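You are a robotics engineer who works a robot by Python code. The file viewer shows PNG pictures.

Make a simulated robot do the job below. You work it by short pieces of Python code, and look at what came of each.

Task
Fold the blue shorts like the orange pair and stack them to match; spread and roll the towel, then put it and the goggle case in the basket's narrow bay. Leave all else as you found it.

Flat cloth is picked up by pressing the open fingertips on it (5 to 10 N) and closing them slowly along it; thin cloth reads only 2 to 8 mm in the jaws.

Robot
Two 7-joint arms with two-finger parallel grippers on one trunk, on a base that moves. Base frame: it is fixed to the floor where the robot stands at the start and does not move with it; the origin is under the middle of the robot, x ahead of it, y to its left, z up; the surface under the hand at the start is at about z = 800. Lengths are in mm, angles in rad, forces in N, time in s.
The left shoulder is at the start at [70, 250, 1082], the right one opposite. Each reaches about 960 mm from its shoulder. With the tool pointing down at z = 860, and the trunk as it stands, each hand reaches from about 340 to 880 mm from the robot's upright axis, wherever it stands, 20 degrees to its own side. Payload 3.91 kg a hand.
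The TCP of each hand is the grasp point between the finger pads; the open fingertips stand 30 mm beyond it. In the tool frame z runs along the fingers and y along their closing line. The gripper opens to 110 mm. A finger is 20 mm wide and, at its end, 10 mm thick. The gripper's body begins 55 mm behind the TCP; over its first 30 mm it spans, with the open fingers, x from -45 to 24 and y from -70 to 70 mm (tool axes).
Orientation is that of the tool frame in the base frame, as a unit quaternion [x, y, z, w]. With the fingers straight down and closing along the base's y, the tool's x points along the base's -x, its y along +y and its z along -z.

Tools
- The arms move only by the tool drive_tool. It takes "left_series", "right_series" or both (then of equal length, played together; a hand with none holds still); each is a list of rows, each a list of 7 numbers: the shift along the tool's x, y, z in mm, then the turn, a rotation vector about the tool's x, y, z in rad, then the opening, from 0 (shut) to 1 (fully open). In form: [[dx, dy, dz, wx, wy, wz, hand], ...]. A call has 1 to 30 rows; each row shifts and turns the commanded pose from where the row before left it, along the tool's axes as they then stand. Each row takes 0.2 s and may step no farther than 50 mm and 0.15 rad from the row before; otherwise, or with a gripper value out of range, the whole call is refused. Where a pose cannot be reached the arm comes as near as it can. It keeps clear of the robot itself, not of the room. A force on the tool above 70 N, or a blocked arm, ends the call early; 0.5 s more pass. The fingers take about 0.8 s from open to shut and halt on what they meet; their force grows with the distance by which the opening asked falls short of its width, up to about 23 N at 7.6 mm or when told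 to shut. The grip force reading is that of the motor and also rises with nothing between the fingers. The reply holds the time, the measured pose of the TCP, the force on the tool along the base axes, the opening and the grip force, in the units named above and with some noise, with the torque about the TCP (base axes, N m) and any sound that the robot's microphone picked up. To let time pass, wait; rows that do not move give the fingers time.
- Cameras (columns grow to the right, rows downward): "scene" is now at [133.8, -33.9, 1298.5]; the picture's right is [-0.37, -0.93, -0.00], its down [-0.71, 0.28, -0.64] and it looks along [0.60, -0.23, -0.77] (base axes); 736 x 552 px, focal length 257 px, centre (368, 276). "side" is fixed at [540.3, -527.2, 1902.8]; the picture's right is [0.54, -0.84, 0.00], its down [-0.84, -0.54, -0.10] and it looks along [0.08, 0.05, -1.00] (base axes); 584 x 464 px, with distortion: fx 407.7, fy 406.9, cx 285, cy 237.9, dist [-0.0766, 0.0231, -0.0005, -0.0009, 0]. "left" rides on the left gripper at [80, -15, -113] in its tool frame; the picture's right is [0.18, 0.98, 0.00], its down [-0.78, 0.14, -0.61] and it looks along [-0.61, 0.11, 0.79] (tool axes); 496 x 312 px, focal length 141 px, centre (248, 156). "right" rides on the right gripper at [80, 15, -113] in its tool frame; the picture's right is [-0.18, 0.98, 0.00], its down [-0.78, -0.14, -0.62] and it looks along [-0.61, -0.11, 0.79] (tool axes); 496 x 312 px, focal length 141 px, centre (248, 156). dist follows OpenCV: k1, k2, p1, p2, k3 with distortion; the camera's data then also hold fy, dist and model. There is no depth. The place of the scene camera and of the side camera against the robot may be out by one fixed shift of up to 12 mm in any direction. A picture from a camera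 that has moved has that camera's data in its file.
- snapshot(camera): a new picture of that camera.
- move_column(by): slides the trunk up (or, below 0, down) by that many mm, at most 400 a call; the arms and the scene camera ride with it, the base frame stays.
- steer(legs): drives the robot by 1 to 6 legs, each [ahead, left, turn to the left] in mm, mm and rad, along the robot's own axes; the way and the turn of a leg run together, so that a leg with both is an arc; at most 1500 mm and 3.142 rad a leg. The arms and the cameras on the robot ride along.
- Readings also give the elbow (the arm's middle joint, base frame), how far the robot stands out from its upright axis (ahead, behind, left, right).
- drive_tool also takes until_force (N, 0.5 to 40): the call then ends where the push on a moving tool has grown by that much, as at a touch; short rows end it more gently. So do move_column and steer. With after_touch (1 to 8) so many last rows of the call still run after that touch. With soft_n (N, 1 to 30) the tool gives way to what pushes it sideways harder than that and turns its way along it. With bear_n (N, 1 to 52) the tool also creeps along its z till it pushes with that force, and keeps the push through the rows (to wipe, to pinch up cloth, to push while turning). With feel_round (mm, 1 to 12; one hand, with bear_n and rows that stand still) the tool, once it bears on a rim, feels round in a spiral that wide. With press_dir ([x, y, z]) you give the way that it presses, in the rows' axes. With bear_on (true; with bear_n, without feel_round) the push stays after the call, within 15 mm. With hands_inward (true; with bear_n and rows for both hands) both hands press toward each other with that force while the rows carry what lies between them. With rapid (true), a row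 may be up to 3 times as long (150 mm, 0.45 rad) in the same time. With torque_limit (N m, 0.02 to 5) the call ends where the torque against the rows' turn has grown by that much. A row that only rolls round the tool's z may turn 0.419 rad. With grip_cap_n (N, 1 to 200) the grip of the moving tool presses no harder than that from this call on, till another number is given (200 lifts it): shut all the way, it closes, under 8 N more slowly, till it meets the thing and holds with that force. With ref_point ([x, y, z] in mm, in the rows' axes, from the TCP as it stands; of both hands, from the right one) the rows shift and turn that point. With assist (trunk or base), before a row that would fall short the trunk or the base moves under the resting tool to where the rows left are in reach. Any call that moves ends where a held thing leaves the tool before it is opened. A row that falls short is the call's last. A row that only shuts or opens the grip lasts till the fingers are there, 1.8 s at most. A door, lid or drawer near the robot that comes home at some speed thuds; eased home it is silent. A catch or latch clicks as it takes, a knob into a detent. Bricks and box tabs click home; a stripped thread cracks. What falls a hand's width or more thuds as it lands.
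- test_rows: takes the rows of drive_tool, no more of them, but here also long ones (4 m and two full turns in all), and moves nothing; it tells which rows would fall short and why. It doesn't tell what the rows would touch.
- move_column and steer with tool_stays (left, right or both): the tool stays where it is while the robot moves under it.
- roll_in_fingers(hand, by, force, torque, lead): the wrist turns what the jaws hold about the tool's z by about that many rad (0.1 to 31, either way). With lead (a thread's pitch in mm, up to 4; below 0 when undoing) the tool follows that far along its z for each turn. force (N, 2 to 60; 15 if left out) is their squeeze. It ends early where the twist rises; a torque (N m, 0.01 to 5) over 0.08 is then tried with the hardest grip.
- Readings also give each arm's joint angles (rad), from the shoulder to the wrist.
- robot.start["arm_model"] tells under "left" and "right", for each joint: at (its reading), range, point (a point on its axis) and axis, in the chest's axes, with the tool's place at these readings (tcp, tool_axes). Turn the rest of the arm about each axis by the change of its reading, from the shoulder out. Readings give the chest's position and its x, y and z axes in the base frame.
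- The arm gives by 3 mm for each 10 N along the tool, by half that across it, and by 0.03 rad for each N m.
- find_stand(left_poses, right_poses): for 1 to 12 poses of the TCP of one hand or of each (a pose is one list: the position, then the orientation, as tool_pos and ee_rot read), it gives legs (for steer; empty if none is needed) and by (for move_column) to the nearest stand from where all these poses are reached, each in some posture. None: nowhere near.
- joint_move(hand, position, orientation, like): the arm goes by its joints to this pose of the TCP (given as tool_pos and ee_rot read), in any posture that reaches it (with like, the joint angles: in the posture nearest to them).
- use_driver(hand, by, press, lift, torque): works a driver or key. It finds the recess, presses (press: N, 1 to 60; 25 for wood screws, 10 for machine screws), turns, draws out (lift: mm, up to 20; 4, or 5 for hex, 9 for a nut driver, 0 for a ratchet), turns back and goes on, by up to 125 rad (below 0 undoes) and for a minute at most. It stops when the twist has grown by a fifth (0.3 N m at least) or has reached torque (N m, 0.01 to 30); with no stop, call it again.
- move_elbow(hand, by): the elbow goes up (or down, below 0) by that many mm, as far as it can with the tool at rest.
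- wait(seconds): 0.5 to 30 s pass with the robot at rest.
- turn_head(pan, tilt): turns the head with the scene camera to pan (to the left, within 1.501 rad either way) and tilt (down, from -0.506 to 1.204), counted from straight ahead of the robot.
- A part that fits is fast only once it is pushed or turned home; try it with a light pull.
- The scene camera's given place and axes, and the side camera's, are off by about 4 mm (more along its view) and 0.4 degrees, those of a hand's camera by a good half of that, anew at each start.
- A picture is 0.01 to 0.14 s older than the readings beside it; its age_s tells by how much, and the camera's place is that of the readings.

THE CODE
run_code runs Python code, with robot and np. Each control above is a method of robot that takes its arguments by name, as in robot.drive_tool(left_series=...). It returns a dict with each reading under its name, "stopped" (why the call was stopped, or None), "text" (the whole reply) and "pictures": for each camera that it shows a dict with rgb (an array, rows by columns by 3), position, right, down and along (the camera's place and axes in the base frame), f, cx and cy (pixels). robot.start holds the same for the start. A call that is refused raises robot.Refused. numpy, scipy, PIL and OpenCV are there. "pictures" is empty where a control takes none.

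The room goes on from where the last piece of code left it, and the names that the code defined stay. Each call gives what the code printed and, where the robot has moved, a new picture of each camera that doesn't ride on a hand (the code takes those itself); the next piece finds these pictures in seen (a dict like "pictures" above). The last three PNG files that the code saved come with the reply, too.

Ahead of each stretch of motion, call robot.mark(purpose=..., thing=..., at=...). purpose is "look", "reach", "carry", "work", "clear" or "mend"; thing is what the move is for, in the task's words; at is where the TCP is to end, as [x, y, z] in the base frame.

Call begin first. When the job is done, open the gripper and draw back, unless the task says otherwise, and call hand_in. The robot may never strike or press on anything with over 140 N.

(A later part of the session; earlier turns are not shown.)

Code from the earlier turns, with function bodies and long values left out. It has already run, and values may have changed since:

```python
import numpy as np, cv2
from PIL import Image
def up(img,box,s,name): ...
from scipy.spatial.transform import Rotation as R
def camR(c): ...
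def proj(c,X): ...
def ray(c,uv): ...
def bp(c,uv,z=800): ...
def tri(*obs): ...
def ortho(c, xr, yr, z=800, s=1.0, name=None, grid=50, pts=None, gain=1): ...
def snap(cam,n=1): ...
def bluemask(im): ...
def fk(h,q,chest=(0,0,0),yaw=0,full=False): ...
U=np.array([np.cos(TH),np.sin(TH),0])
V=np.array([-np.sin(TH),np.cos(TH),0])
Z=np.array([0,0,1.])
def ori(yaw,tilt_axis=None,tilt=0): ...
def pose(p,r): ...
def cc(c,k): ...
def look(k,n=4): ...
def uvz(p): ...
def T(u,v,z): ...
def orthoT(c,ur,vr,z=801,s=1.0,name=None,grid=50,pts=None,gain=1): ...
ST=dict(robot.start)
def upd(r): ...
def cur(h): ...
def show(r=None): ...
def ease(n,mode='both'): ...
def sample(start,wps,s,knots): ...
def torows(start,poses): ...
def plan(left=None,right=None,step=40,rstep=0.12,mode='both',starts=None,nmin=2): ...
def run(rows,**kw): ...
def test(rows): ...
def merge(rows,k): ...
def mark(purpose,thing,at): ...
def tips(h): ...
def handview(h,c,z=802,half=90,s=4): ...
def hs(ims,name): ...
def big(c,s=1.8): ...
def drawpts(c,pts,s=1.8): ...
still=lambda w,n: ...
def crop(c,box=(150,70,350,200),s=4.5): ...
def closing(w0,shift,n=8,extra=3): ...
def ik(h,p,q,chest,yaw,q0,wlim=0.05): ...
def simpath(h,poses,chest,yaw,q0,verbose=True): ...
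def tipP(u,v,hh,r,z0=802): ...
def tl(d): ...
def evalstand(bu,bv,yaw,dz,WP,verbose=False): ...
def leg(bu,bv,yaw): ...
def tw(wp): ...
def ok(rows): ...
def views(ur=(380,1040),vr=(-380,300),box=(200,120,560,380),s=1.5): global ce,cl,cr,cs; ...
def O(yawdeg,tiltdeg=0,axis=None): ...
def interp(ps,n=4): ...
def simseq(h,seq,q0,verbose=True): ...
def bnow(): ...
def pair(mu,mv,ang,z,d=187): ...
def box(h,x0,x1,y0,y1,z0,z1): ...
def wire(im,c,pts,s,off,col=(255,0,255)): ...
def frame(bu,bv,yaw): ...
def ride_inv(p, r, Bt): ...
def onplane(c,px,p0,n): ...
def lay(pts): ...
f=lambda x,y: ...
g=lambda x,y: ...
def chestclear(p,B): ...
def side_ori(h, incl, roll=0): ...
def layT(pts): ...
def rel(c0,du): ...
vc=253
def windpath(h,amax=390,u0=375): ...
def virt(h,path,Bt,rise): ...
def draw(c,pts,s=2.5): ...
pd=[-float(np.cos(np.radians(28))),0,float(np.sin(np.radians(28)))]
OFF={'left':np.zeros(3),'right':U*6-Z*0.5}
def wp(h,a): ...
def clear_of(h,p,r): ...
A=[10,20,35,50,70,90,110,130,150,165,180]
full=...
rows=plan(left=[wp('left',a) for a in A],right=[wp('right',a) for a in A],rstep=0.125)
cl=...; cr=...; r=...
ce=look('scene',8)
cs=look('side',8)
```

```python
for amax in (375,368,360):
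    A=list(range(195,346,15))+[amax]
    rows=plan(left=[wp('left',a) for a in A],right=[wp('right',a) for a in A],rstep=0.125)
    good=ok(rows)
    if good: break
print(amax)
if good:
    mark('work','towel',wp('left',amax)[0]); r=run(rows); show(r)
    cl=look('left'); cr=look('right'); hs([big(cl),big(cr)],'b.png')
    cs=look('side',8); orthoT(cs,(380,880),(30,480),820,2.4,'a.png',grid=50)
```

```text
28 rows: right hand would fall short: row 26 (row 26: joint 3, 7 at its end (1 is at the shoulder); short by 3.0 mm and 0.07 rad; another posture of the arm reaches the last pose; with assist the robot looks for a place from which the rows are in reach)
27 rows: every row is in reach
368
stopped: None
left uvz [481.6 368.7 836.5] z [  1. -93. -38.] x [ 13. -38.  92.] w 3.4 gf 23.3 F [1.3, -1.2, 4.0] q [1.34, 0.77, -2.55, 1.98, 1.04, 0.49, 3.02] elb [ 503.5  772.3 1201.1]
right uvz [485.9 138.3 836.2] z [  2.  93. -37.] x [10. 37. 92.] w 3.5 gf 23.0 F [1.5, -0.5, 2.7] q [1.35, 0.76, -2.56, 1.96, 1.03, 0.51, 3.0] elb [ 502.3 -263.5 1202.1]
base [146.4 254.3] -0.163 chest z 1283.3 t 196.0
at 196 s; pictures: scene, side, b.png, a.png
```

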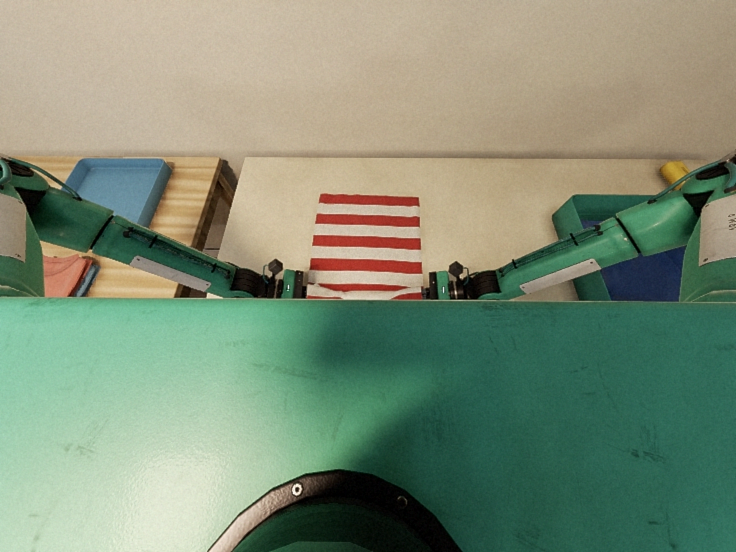

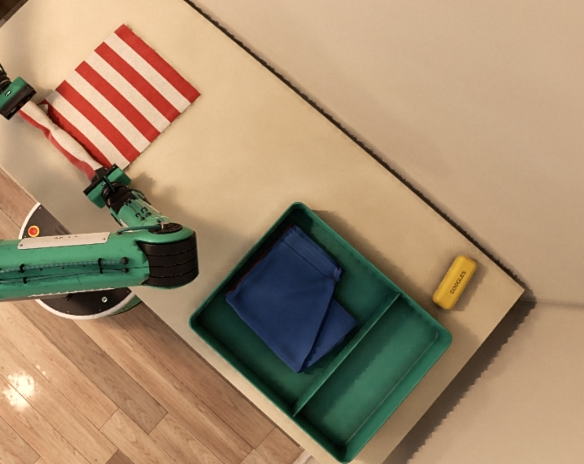

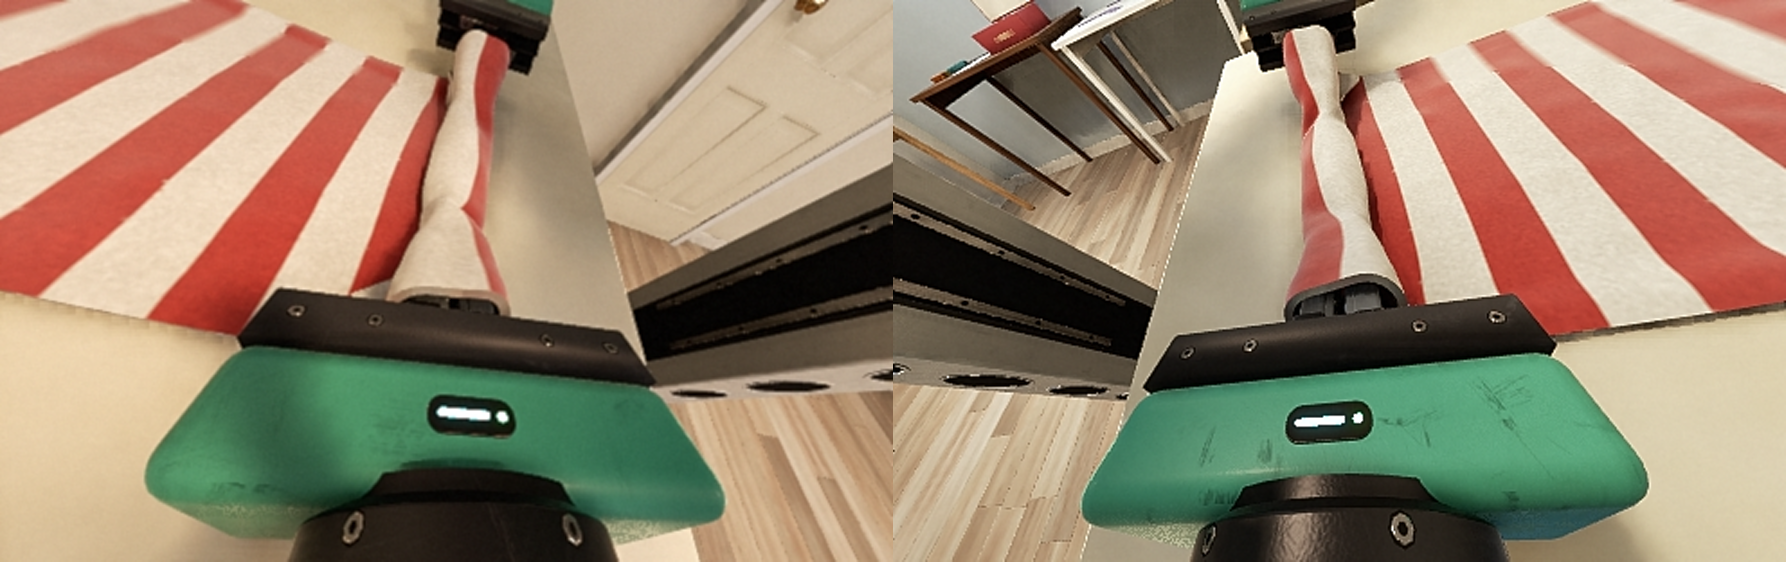

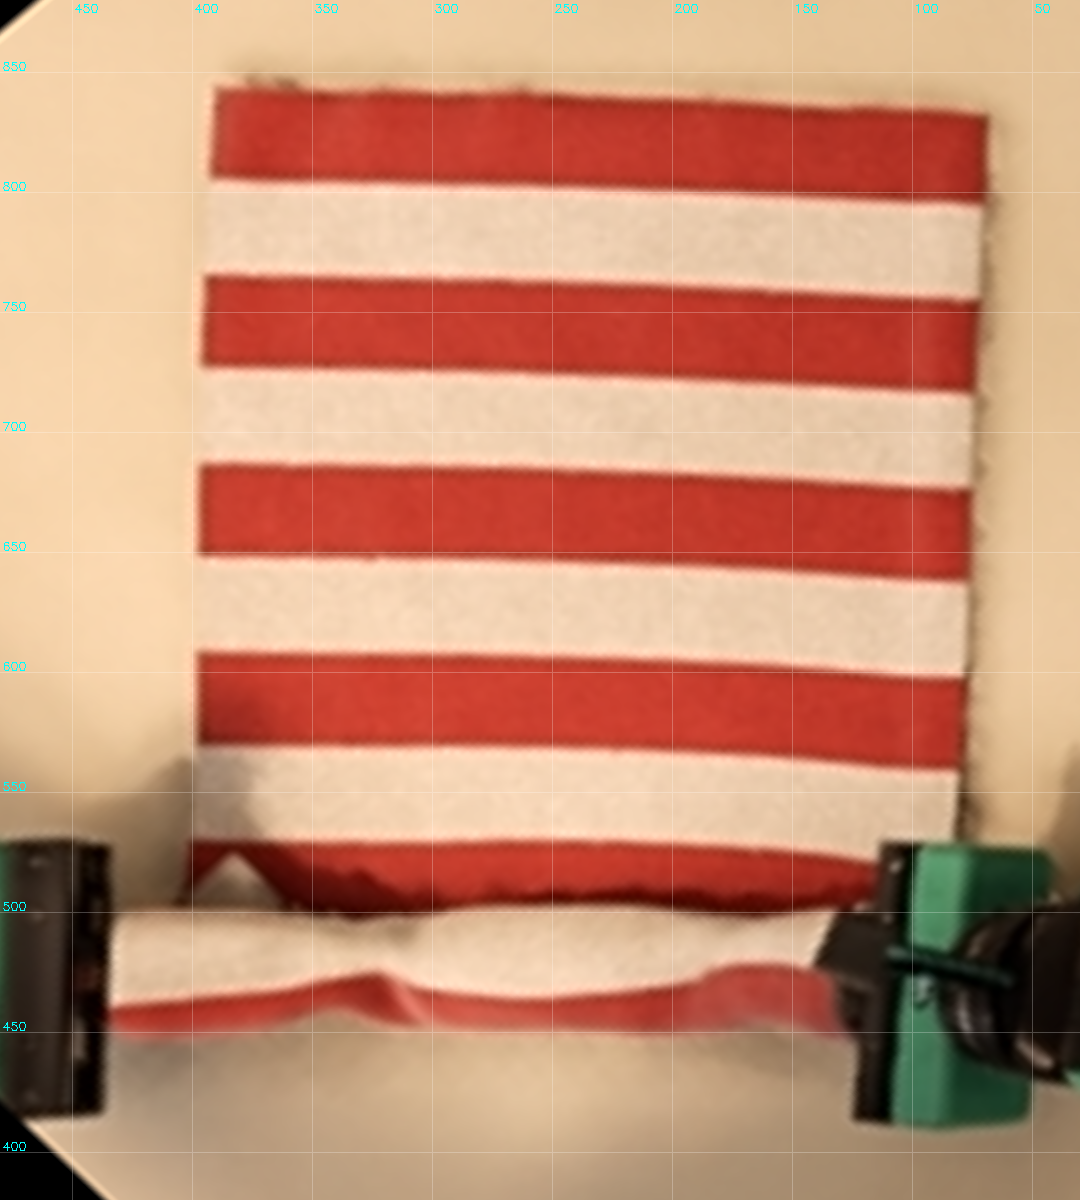

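```python
W={}
for h,s in(('left',1),('right',-1)):
    p,q,_=cur(h); q2=side_ori(h,22,360)
    W[h]=[(p+Z*3+s*V*1,q,13),(p+Z*7+s*V*25,q,13),(p+Z*13+s*V*100,q2,13)]
mark('clear','towel',W['left'][-1][0])
r=run({'left_series':[[1.5,0,-0.6,0,0,0,13/110]]*2+still(13,1),'right_series':[[1.5,0,-0.6,0,0,0,13/110]]*2+still(13,1)})
rows=plan(left=W['left'][1:],right=W['right'][1:],step=11)
if ok(rows):
    r=run(rows); show(r)
    cl=look('left'); cr=look('right'); hs([big(cl),big(cr)],'b.png')
    cs=look('side',8); orthoT(cs,(380,880),(30,480),820,2.4,'a.png',grid=50)
```

```text
11 rows: left hand would fall short: row 1, 3, 5, 7, 9 (row 1: joint 3, 7 at its end (1 is at the shoulder); short by 4.0 mm and 0.017 rad; another posture of the arm reaches the last pose; with assist the robot looks for a place from which the rows are in reach)
right hand would fall short: row 2, 3, 5, 7, 9 (row 2: joint 3, 7 at its end (1 is at the shoulder); short by 9.0 mm and 0.017 rad; another posture of the arm reaches the last pose; with assist the robot looks for a place from which the rows are in reach)
at 197 s; pictures: scene, side
```

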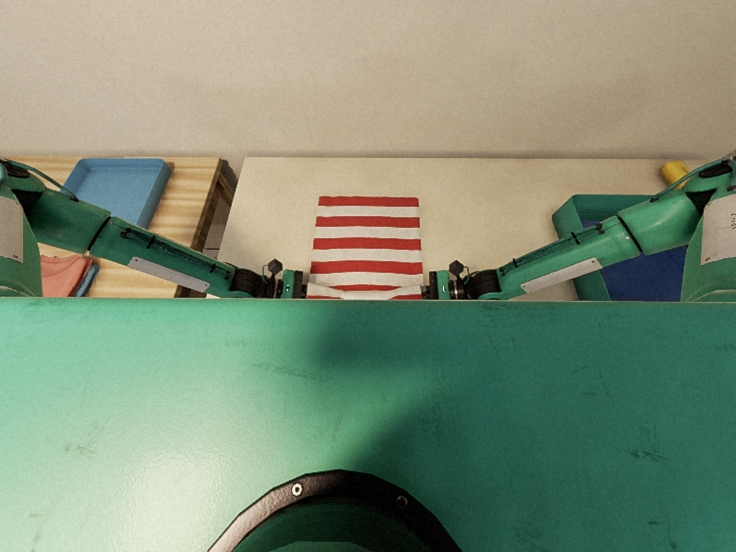

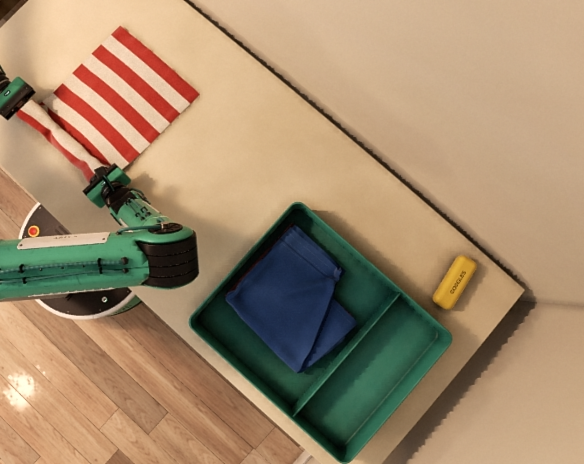

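```python
show()
done=False
for a1,a2 in ((360,354),(356,348),(352,340)):
    W={}
    for h,s in(('left',1),('right',-1)):
        p,q,_=cur(h)
        W[h]=[(p+Z*5+s*V*22,side_ori(h,22,a1),13),(p+Z*12+s*V*100,side_ori(h,22,a2),13)]
    rows=plan(left=W['left'],right=W['right'],step=11)
    if ok(rows):
        print(a1,a2,[round(clear_of('left',w[0],w[1])) for w in W['left']])
        r=run(rows); show(r); done=True; break
cl=look('left'); cr=look('right'); hs([big(cl),big(cr)],'b.png')
cs=look('side',8); orthoT(cs,(380,880),(30,480),820,2.4,'a.png',grid=50)
```

```text
left uvz [481.2 368.6 838.9] z [  2. -93. -38.] x [ 14. -37.  92.] w 12.5 gf 0.1 F [0.7, -0.3, 0.2] q [1.34, 0.78, -2.54, 1.99, 1.05, 0.48, 3.0] elb [ 499.7  775.8 1201.1]
right uvz [485.8 138.2 839. ] z [  2.  93. -37.] x [10. 37. 92.] w 11.8 gf 0.0 F [1.3, -1.2, 0.0] q [1.36, 0.76, -2.56, 1.97, 1.03, 0.5, 3.01] elb [ 501.6 -264.7 1204. ]
base [146.4 254.3] -0.163 chest z 1283.2 t 197.0
11 rows: left hand would fall short: row 2, 5, 7, 9 (row 2: joint 3, 7 at its end (1 is at the shoulder); short by 9.0 mm and 0.035 rad; another posture of the arm reaches the last pose; with assist the robot looks for a place from which the rows are in reach)
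right hand would fall short: row 3, 5, 7, 9 (row 3: joint 3, 7 at its end (1 is at the shoulder); short by 13.0 mm and 0.052 rad; another posture of the arm reaches the last pose; with assist the robot looks for a place from which the rows are in reach)
11 rows: left hand would fall short: row 5, 7, 9 (row 5: joint 3, 7 at its end (1 is at the shoulder); short by 11.0 mm and 0.017 rad; another posture of the arm reaches the last pose; with assist the robot looks for a place from which the rows are in reach)
right hand would fall short: row 5, 7, 9 (row 5: joint 3, 7 at its end (1 is at the shoulder); short by 13.0 mm and 0.017 rad; another posture of the arm reaches the last pose; with assist the robot looks for a place from which the rows are in reach)
11 rows: every row is in reach
352 340 [20, 27]
stopped: None
left uvz [482.9 469.2 849.1] z [ -0. -93. -37.] x [-34. -35.  87.] w 13.4 gf 0.1 F [0.4, 0.2, 0.3] q [1.4, 1.04, -2.57, 1.94, 0.46, 0.59, 2.99] elb [ 426.5  842.1 1229.9]
right uvz [486.7  38.3 848.5] z [ -0.  93. -37.] x [-35.  34.  87.] w 13.2 gf 0.2 F [1.3, -1.3, -0.5] q [1.41, 1.02, -2.57, 1.92, 0.47, 0.61, 2.99] elb [ 429.3 -330.8 1231. ]
base [146.4 254.3] -0.163 chest z 1282.8 t 199.7
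at 200 s; pictures: scene, side, b.png, a.png
```

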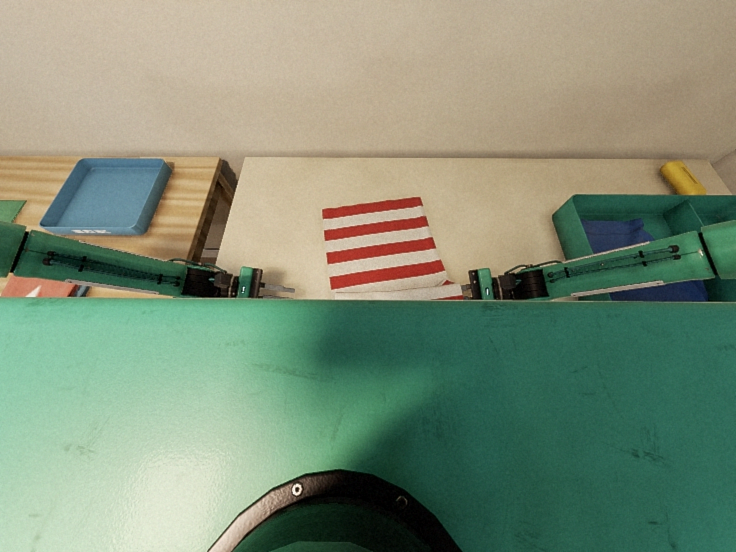

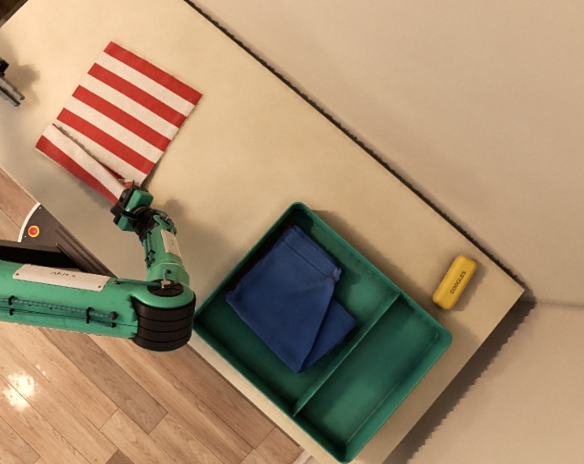

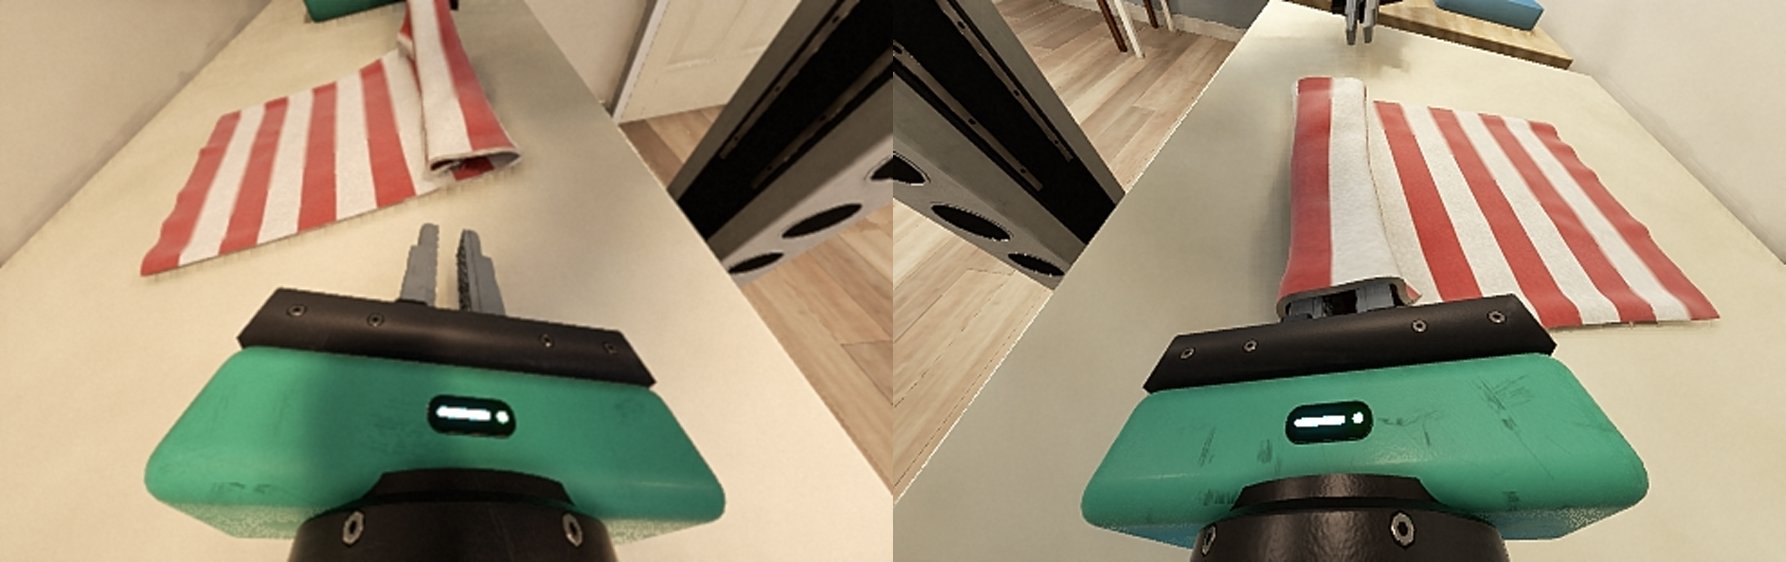

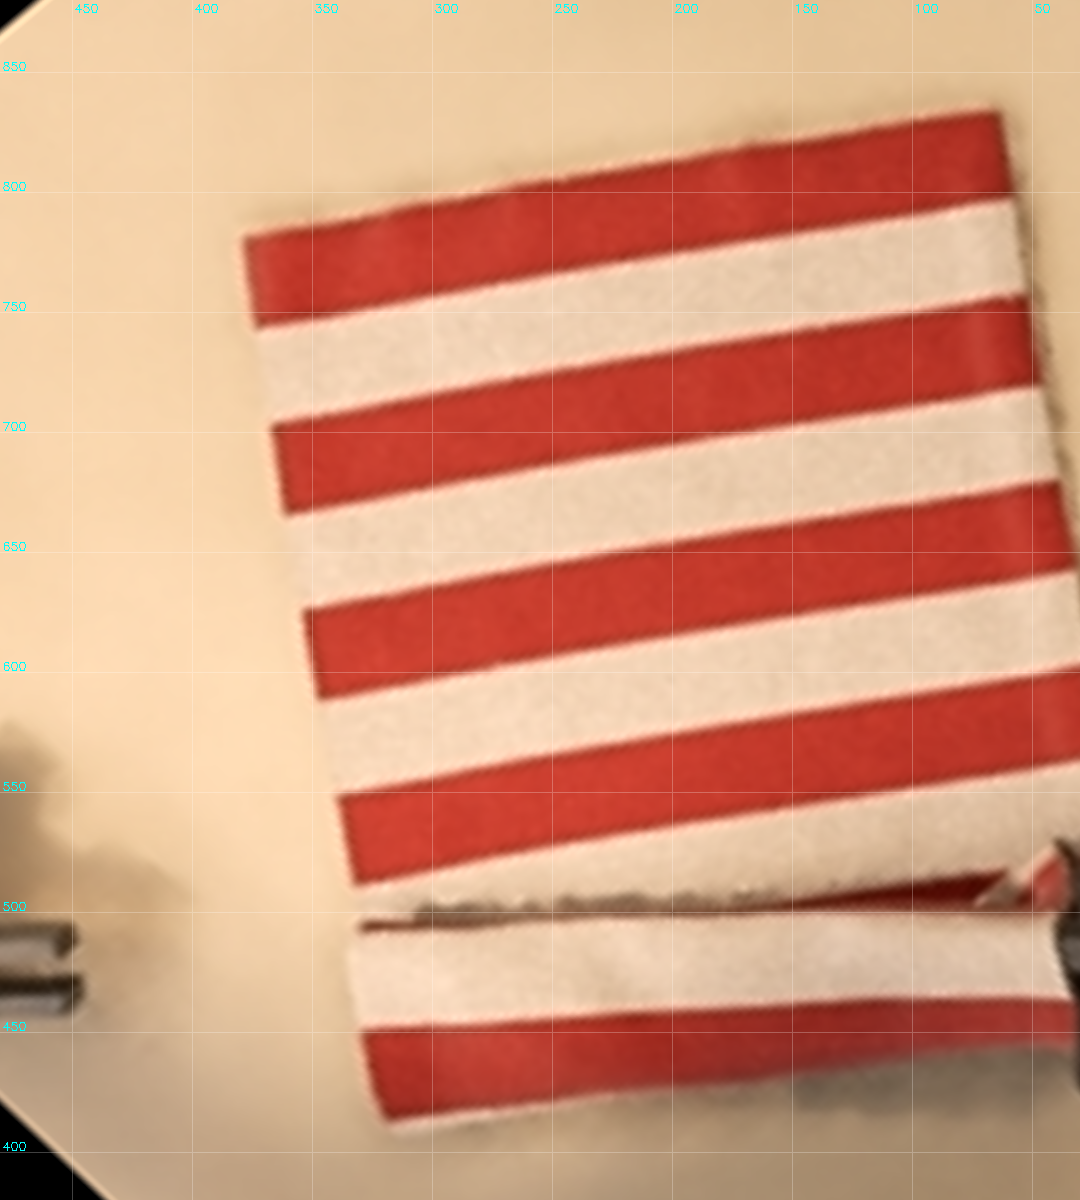

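```python
cl=look('left',8); cr=look('right',8)
hs([crop(cl,(200,0,310,120),8),crop(cr,(190,20,320,190),6)],'b.png')
cs=look('side',8); orthoT(cs,(380,880),(-100,420),805,2.2,'a.png',grid=50)
orthoT(cl,(380,650),(200,420),805,4,'c.png',grid=20)
```

```text
at 200 s; pictures: b.png, a.png, c.png
```

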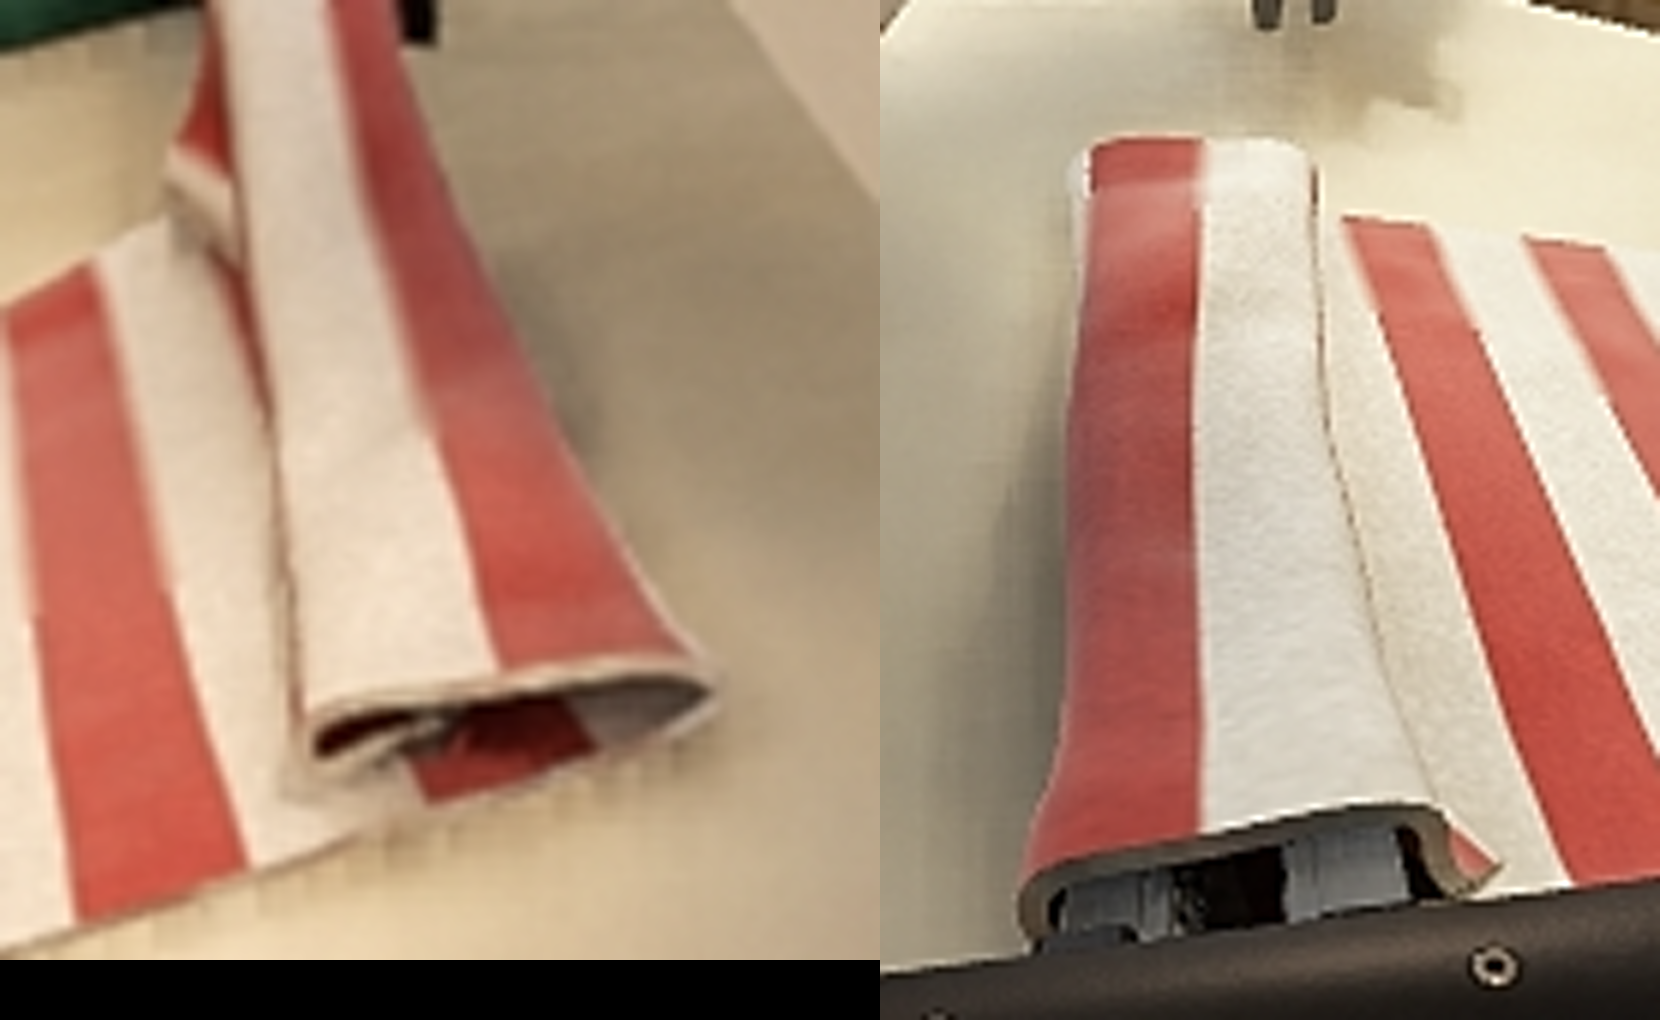

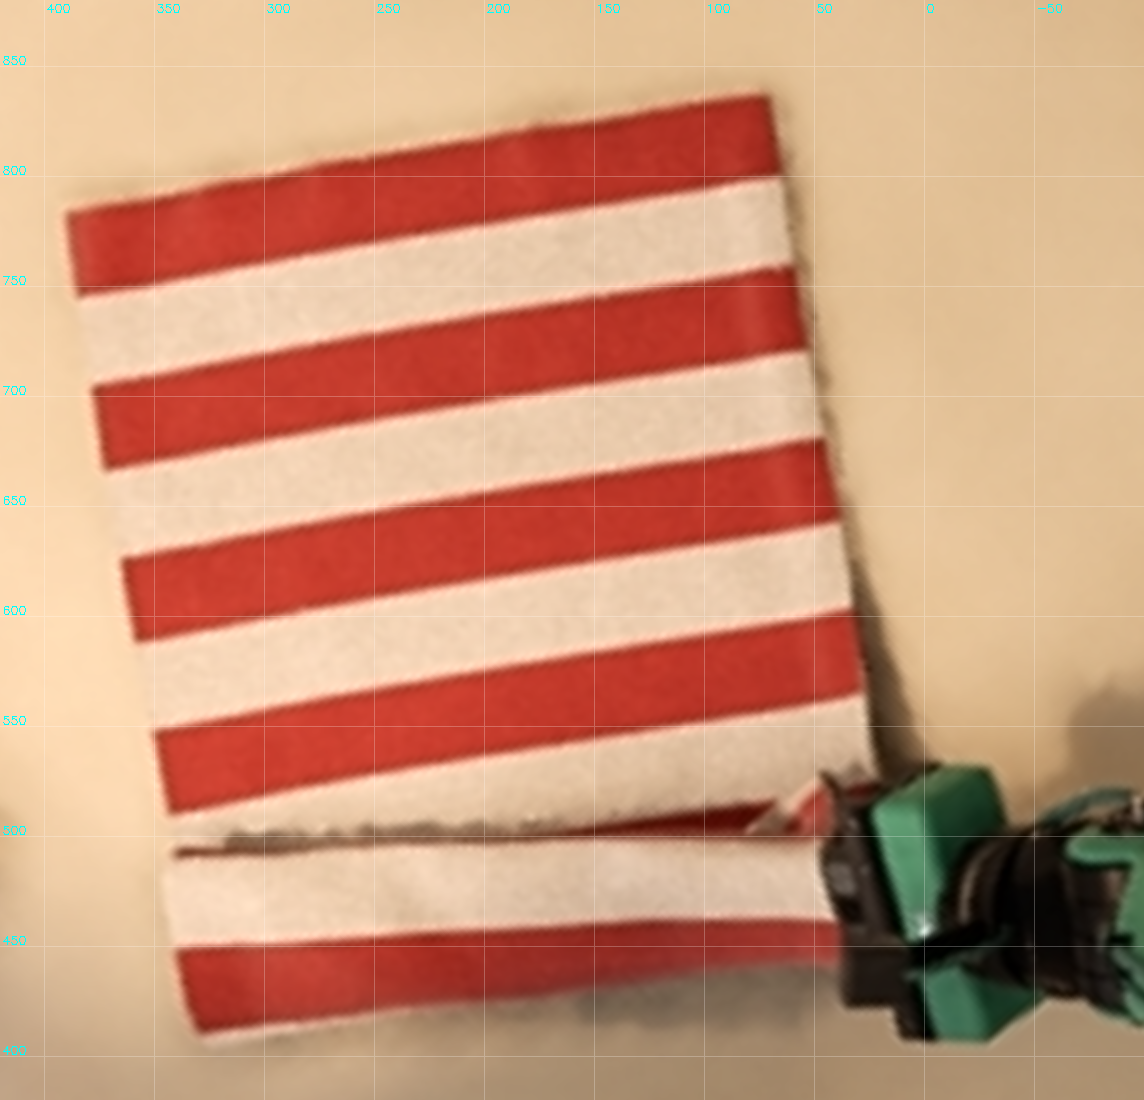

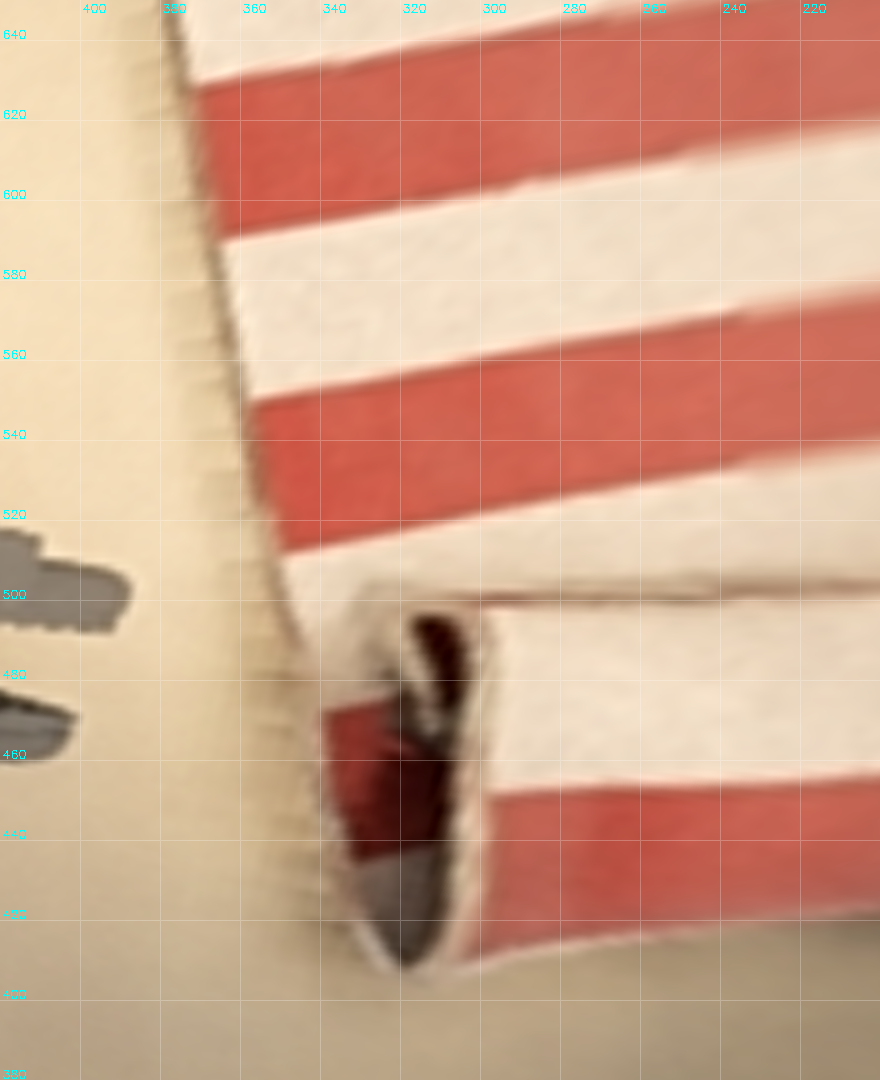

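```python
TF={'o':(537.5,185.5),'ang':9.8}
def Yw(): return R.from_euler('z',TF['ang'],degrees=True)
def AB(a,b,z): return T(TF['o'][0],TF['o'][1],z)+Yw().apply(U*a+V*b)
def ab(p):
    d=Yw().inv().apply(p-T(TF['o'][0],TF['o'][1],0)); return np.round([d@U,d@V,d[2]],1)
def sp(h,a,b,H,inc,roll,w):
    s=1 if h=='left' else -1
    r=Yw()*side_ori(h,inc,roll); return (AB(a,s*b,802+H)-r.apply([0,0,30])+OFF[h],r,w)
print(ab(cur('left')[0]+cur('left')[1].apply([0,0,30])),ab(cur('right')[0]+cur('right')[1].apply([0,0,30])-OFF['right']))
def unwind(h,a0,b0,a1,b1,w1,Hend=48,r0=340,w0=13):
    out=[]
    for ro in [r0-20,290,250,210,180,150,110,70,35,0]:
        t=1-ro/r0
        H=np.interp(ro,[0,35,70,110,150,210,250,290,320,340],[Hend,78,98,112,124,124,108,88,62,40])
        inc=np.interp(ro,[0,70,150,210,290,340],[24,14,6,6,14,22])
        out.append(sp(h,a0+(a1-a0)*t,b0+(b1-b0)*t,H,inc,ro,np.interp(t,[0,0.5,1],[w0,w0,w1])))
    return out
WL=unwind('left',-10,255,-57,108,110)
print([round(clear_of('left',w[0],w[1])) for w in WL])
rows=plan(left=WL,rstep=0.128); ok(rows)
# look ahead: the next winding with the left arm
def wind2(h,a0,a1,b,amax=360,H0=15,H1=27):
    out=[]
    for ro in [20,50,70,110,150,180,210,250,290,330,amax]:
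        inc=np.interp(ro,[0,20,70,270,360,400],[24,21,0,0,20,20])
        H=np.interp(ro,[0,20,50,70,110,150,210,250,290,330,360,400],[H0,44,76,88,104,122,122,100,78,47,H1,H1])
        out.append(sp(h,a0+(a1-a0)*np.interp(ro,[0,70,150,210,360],[0,0.4,0.85,1,1]),b,H,inc,ro,0))
    return out
print(robot.test_rows(left_series=torows(cur('left'),WL+[sp('left',-105,108,15,24,0,0)]+wind2('left',-105,-5,108)))['text'])
WR=[sp('right',-90,190,45,22,325,13)]+unwind('right',-90,190,-80,108,80,r0=325)
print(robot.test_rows(right_series=torows(cur('right'),WR+[sp('right',-105,108,15,24,0,0)]+wind2('right',-105,-5,108)))['text'])
```

```text
[-10.3 261.4 838. ] [ -76.3 -107.9  838. ]
[36, 47, 60, 46, 33, 31, 64, 57, 56, 42]
47 rows: every row is in reach
every row is in reach
right hand would fall short: row 1, 23 (row 1: joint 3, 7 at its end (1 is at the shoulder); short by 85.0 mm and 0.367 rad; another posture of the arm reaches the last pose; with assist the robot looks for a place from which the rows are in reach)
at 200 s; pictures: scene, side
```

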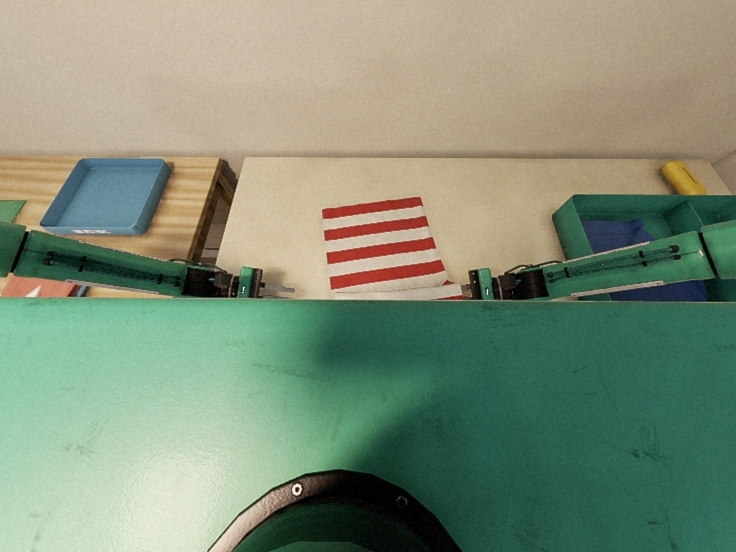

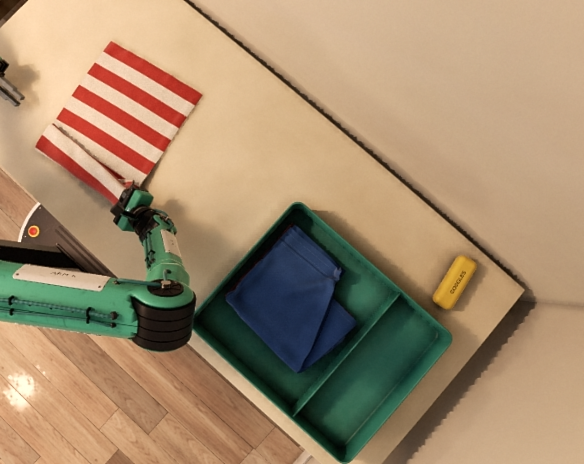

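```python
bt=uvz(AB(-350,0,0)); print(bt)
mark('mend','towel',cur('right')[0])
r=upd(robot.steer(legs=[leg(bt[0],bt[1],np.radians(9.8))],tool_stays='right')); show(r)
tl=ab(cur('left')[0]+cur('left')[1].apply([0,0,30])); print(tl,ab(cur('right')[0]+cur('right')[1].apply([0,0,30])-OFF['right']))
cs=look('side',8); orthoT(cs,(380,880),(-100,420),805,2.2,'a.png',grid=50)
WL=unwind('left',tl[0],tl[1],-57,108,110)
rows=plan(left=WL,rstep=0.128)
print(robot.test_rows(left_series=torows(cur('left'),WL+[sp('left',-105,108,15,24,0,0)]+wind2('left',-105,-20,108)))['text'])
if not r['stopped'] and ok(rows):
    mark('reach','towel',WL[-1][0]); r=run(rows); show(r)
    cl=look('left',8); cr=look('right'); hs([big(cl),big(cr)],'b.png')
```

```text
[192.6 125.9   0. ]
stopped: None
left uvz [483.  469.1 849.1] z [ -0. -93. -37.] x [-34. -35.  87.] w 13.4 gf 0.1 F [0.5, 0.1, 0.2] q [1.4, 1.04, -2.57, 1.94, 0.46, 0.59, 2.99] elb [ 426.5  842.1 1229.9]
right uvz [486.7  38.4 848.6] z [ -0.  93. -37.] x [-35.  34.  87.] w 13.2 gf 0.1 F [1.3, -1.4, -0.3] q [1.41, 1.02, -2.57, 1.92, 0.47, 0.61, 2.99] elb [ 429.3 -330.8 1231. ]
base [146.4 254.3] -0.163 chest z 1282.8 t 200.2
[-10.3 261.3 838. ] [ -76.3 -107.7  838.1]
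every row is in reach
47 rows: every row is in reach
stopped: None
left uvz [458.3 309.2 861.6] z [ 16. -90. -41.] x [  7. -40.  91.] w 109.3 gf 0.0 F [0.1, 0.0, 0.6] q [0.87, 0.92, -1.96, 2.15, -1.06, -0.15, -1.42] elb [ 411.6  809.2 1110.9]
right uvz [487.   37.8 848.3] z [ -0.  93. -37.] x [-35.  34.  87.] w 13.2 gf 0.1 F [1.3, -1.5, -0.4] q [1.41, 1.01, -2.57, 1.92, 0.47, 0.61, 2.99] elb [ 429.3 -330.8 1231. ]
base [146.4 254.3] -0.163 chest z 1283.6 t 210.5
at 211 s; pictures: scene, side, a.png, b.png
```

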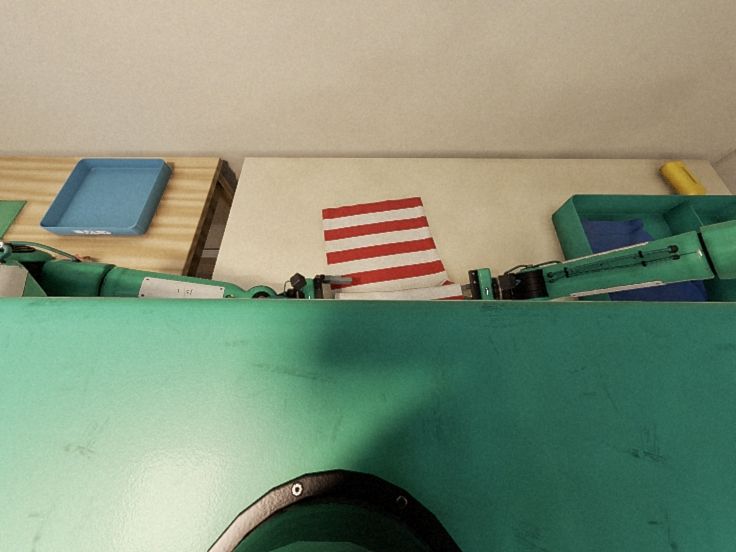

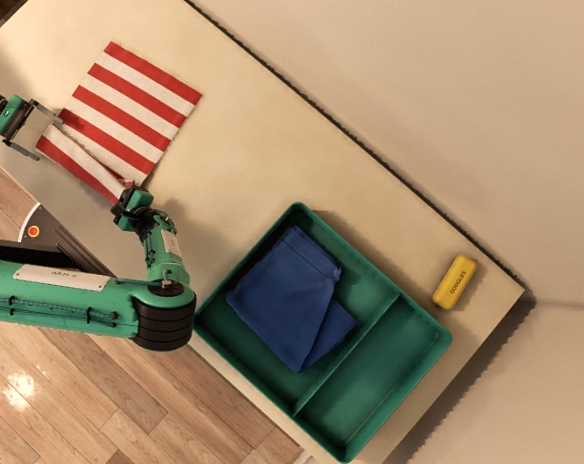

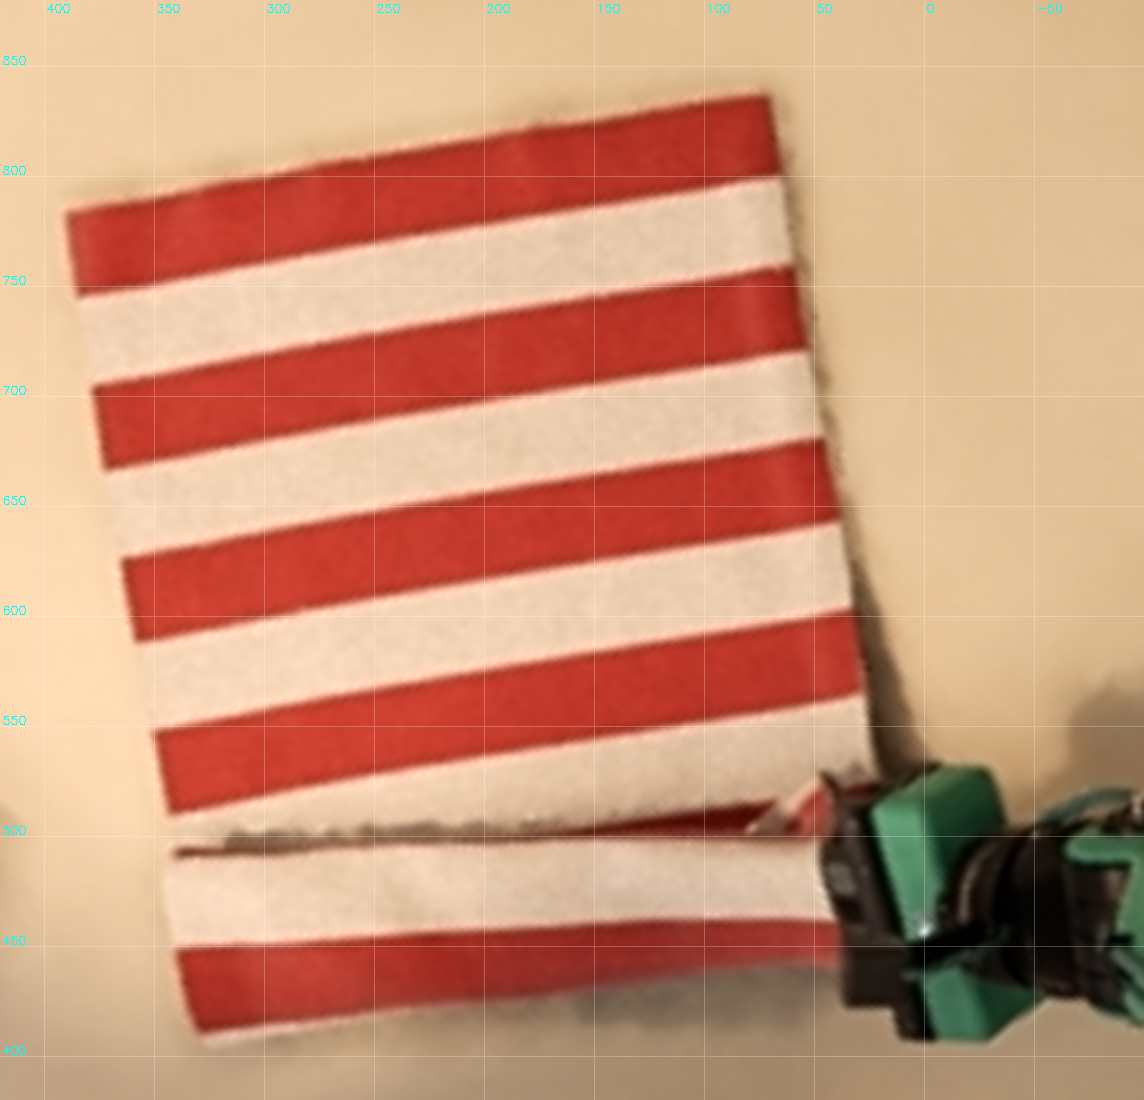

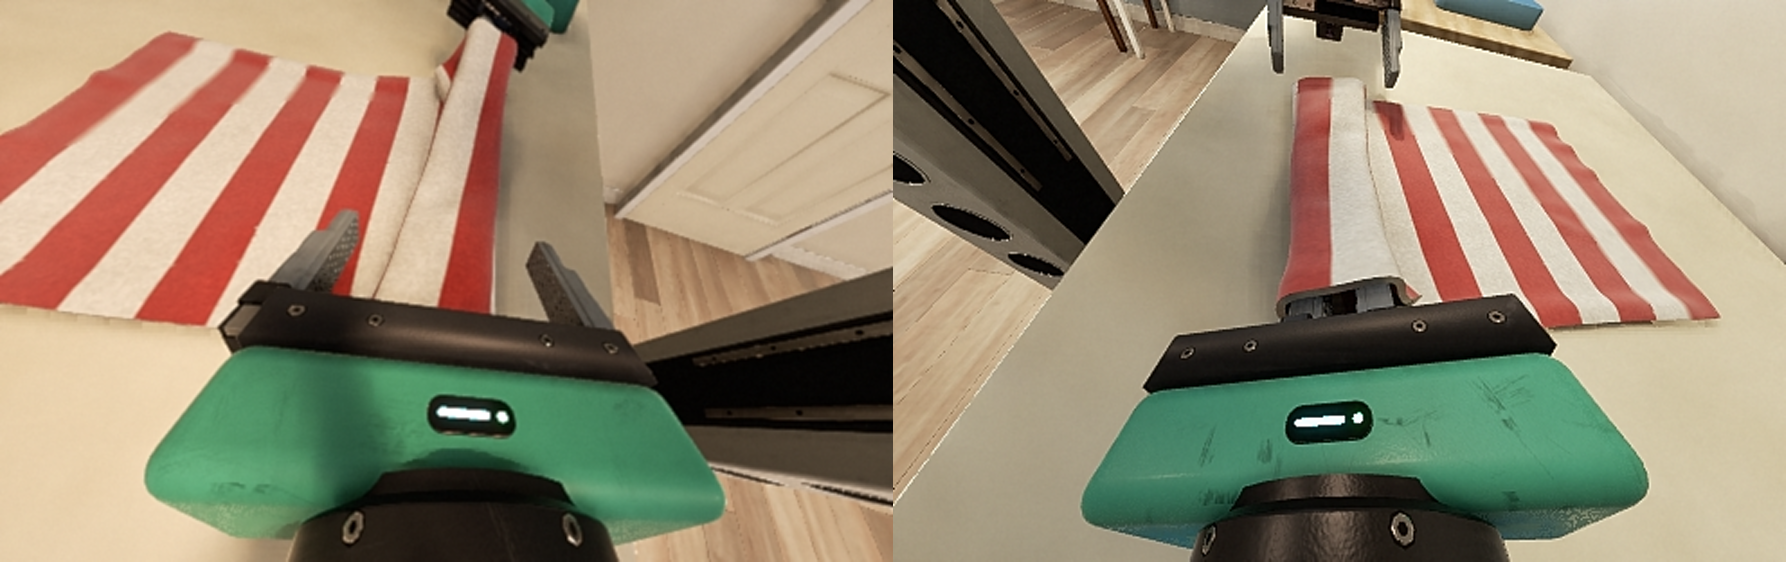

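```python
def orthoAB(c,ar,br,z,s,name=None,grid=20,pts=None):
    c=dict(c); M=np.array([Yw().apply(U),Yw().apply(V),Z]); o=T(TF['o'][0],TF['o'][1],0)
    c['position']=M@(np.array(c['position'],float)-o)
    for k in ['right','down','along']: c[k]=M@np.array(c[k],float)
    return ortho(c,ar,br,z,s,name,grid,pts,1)
cl=look('left',8)
hs([orthoAB(cl,(-160,60),(-40,180),807,3.6,pts=[ab(t) for t in tips('left')]),orthoAB(cl,(-160,60),(-40,180),818,3.6,pts=[ab(t) for t in tips('left')])],'a.png')
print([ab(t) for t in tips('left')])
```

```text
[array([ -2.3, 112.2, 840.2]), array([  7.7, 112.2, 840.2]), array([-111.6,  111.9,  840.3]), array([-121.6,  111.9,  840.3]), array([ -2.3, 104. , 858.5]), array([  7.7, 104.1, 858.5]), array([-111.6,  103.8,  858.6]), array([-121.6,  103.7,  858.6])]
at 211 s; pictures: a.png
```

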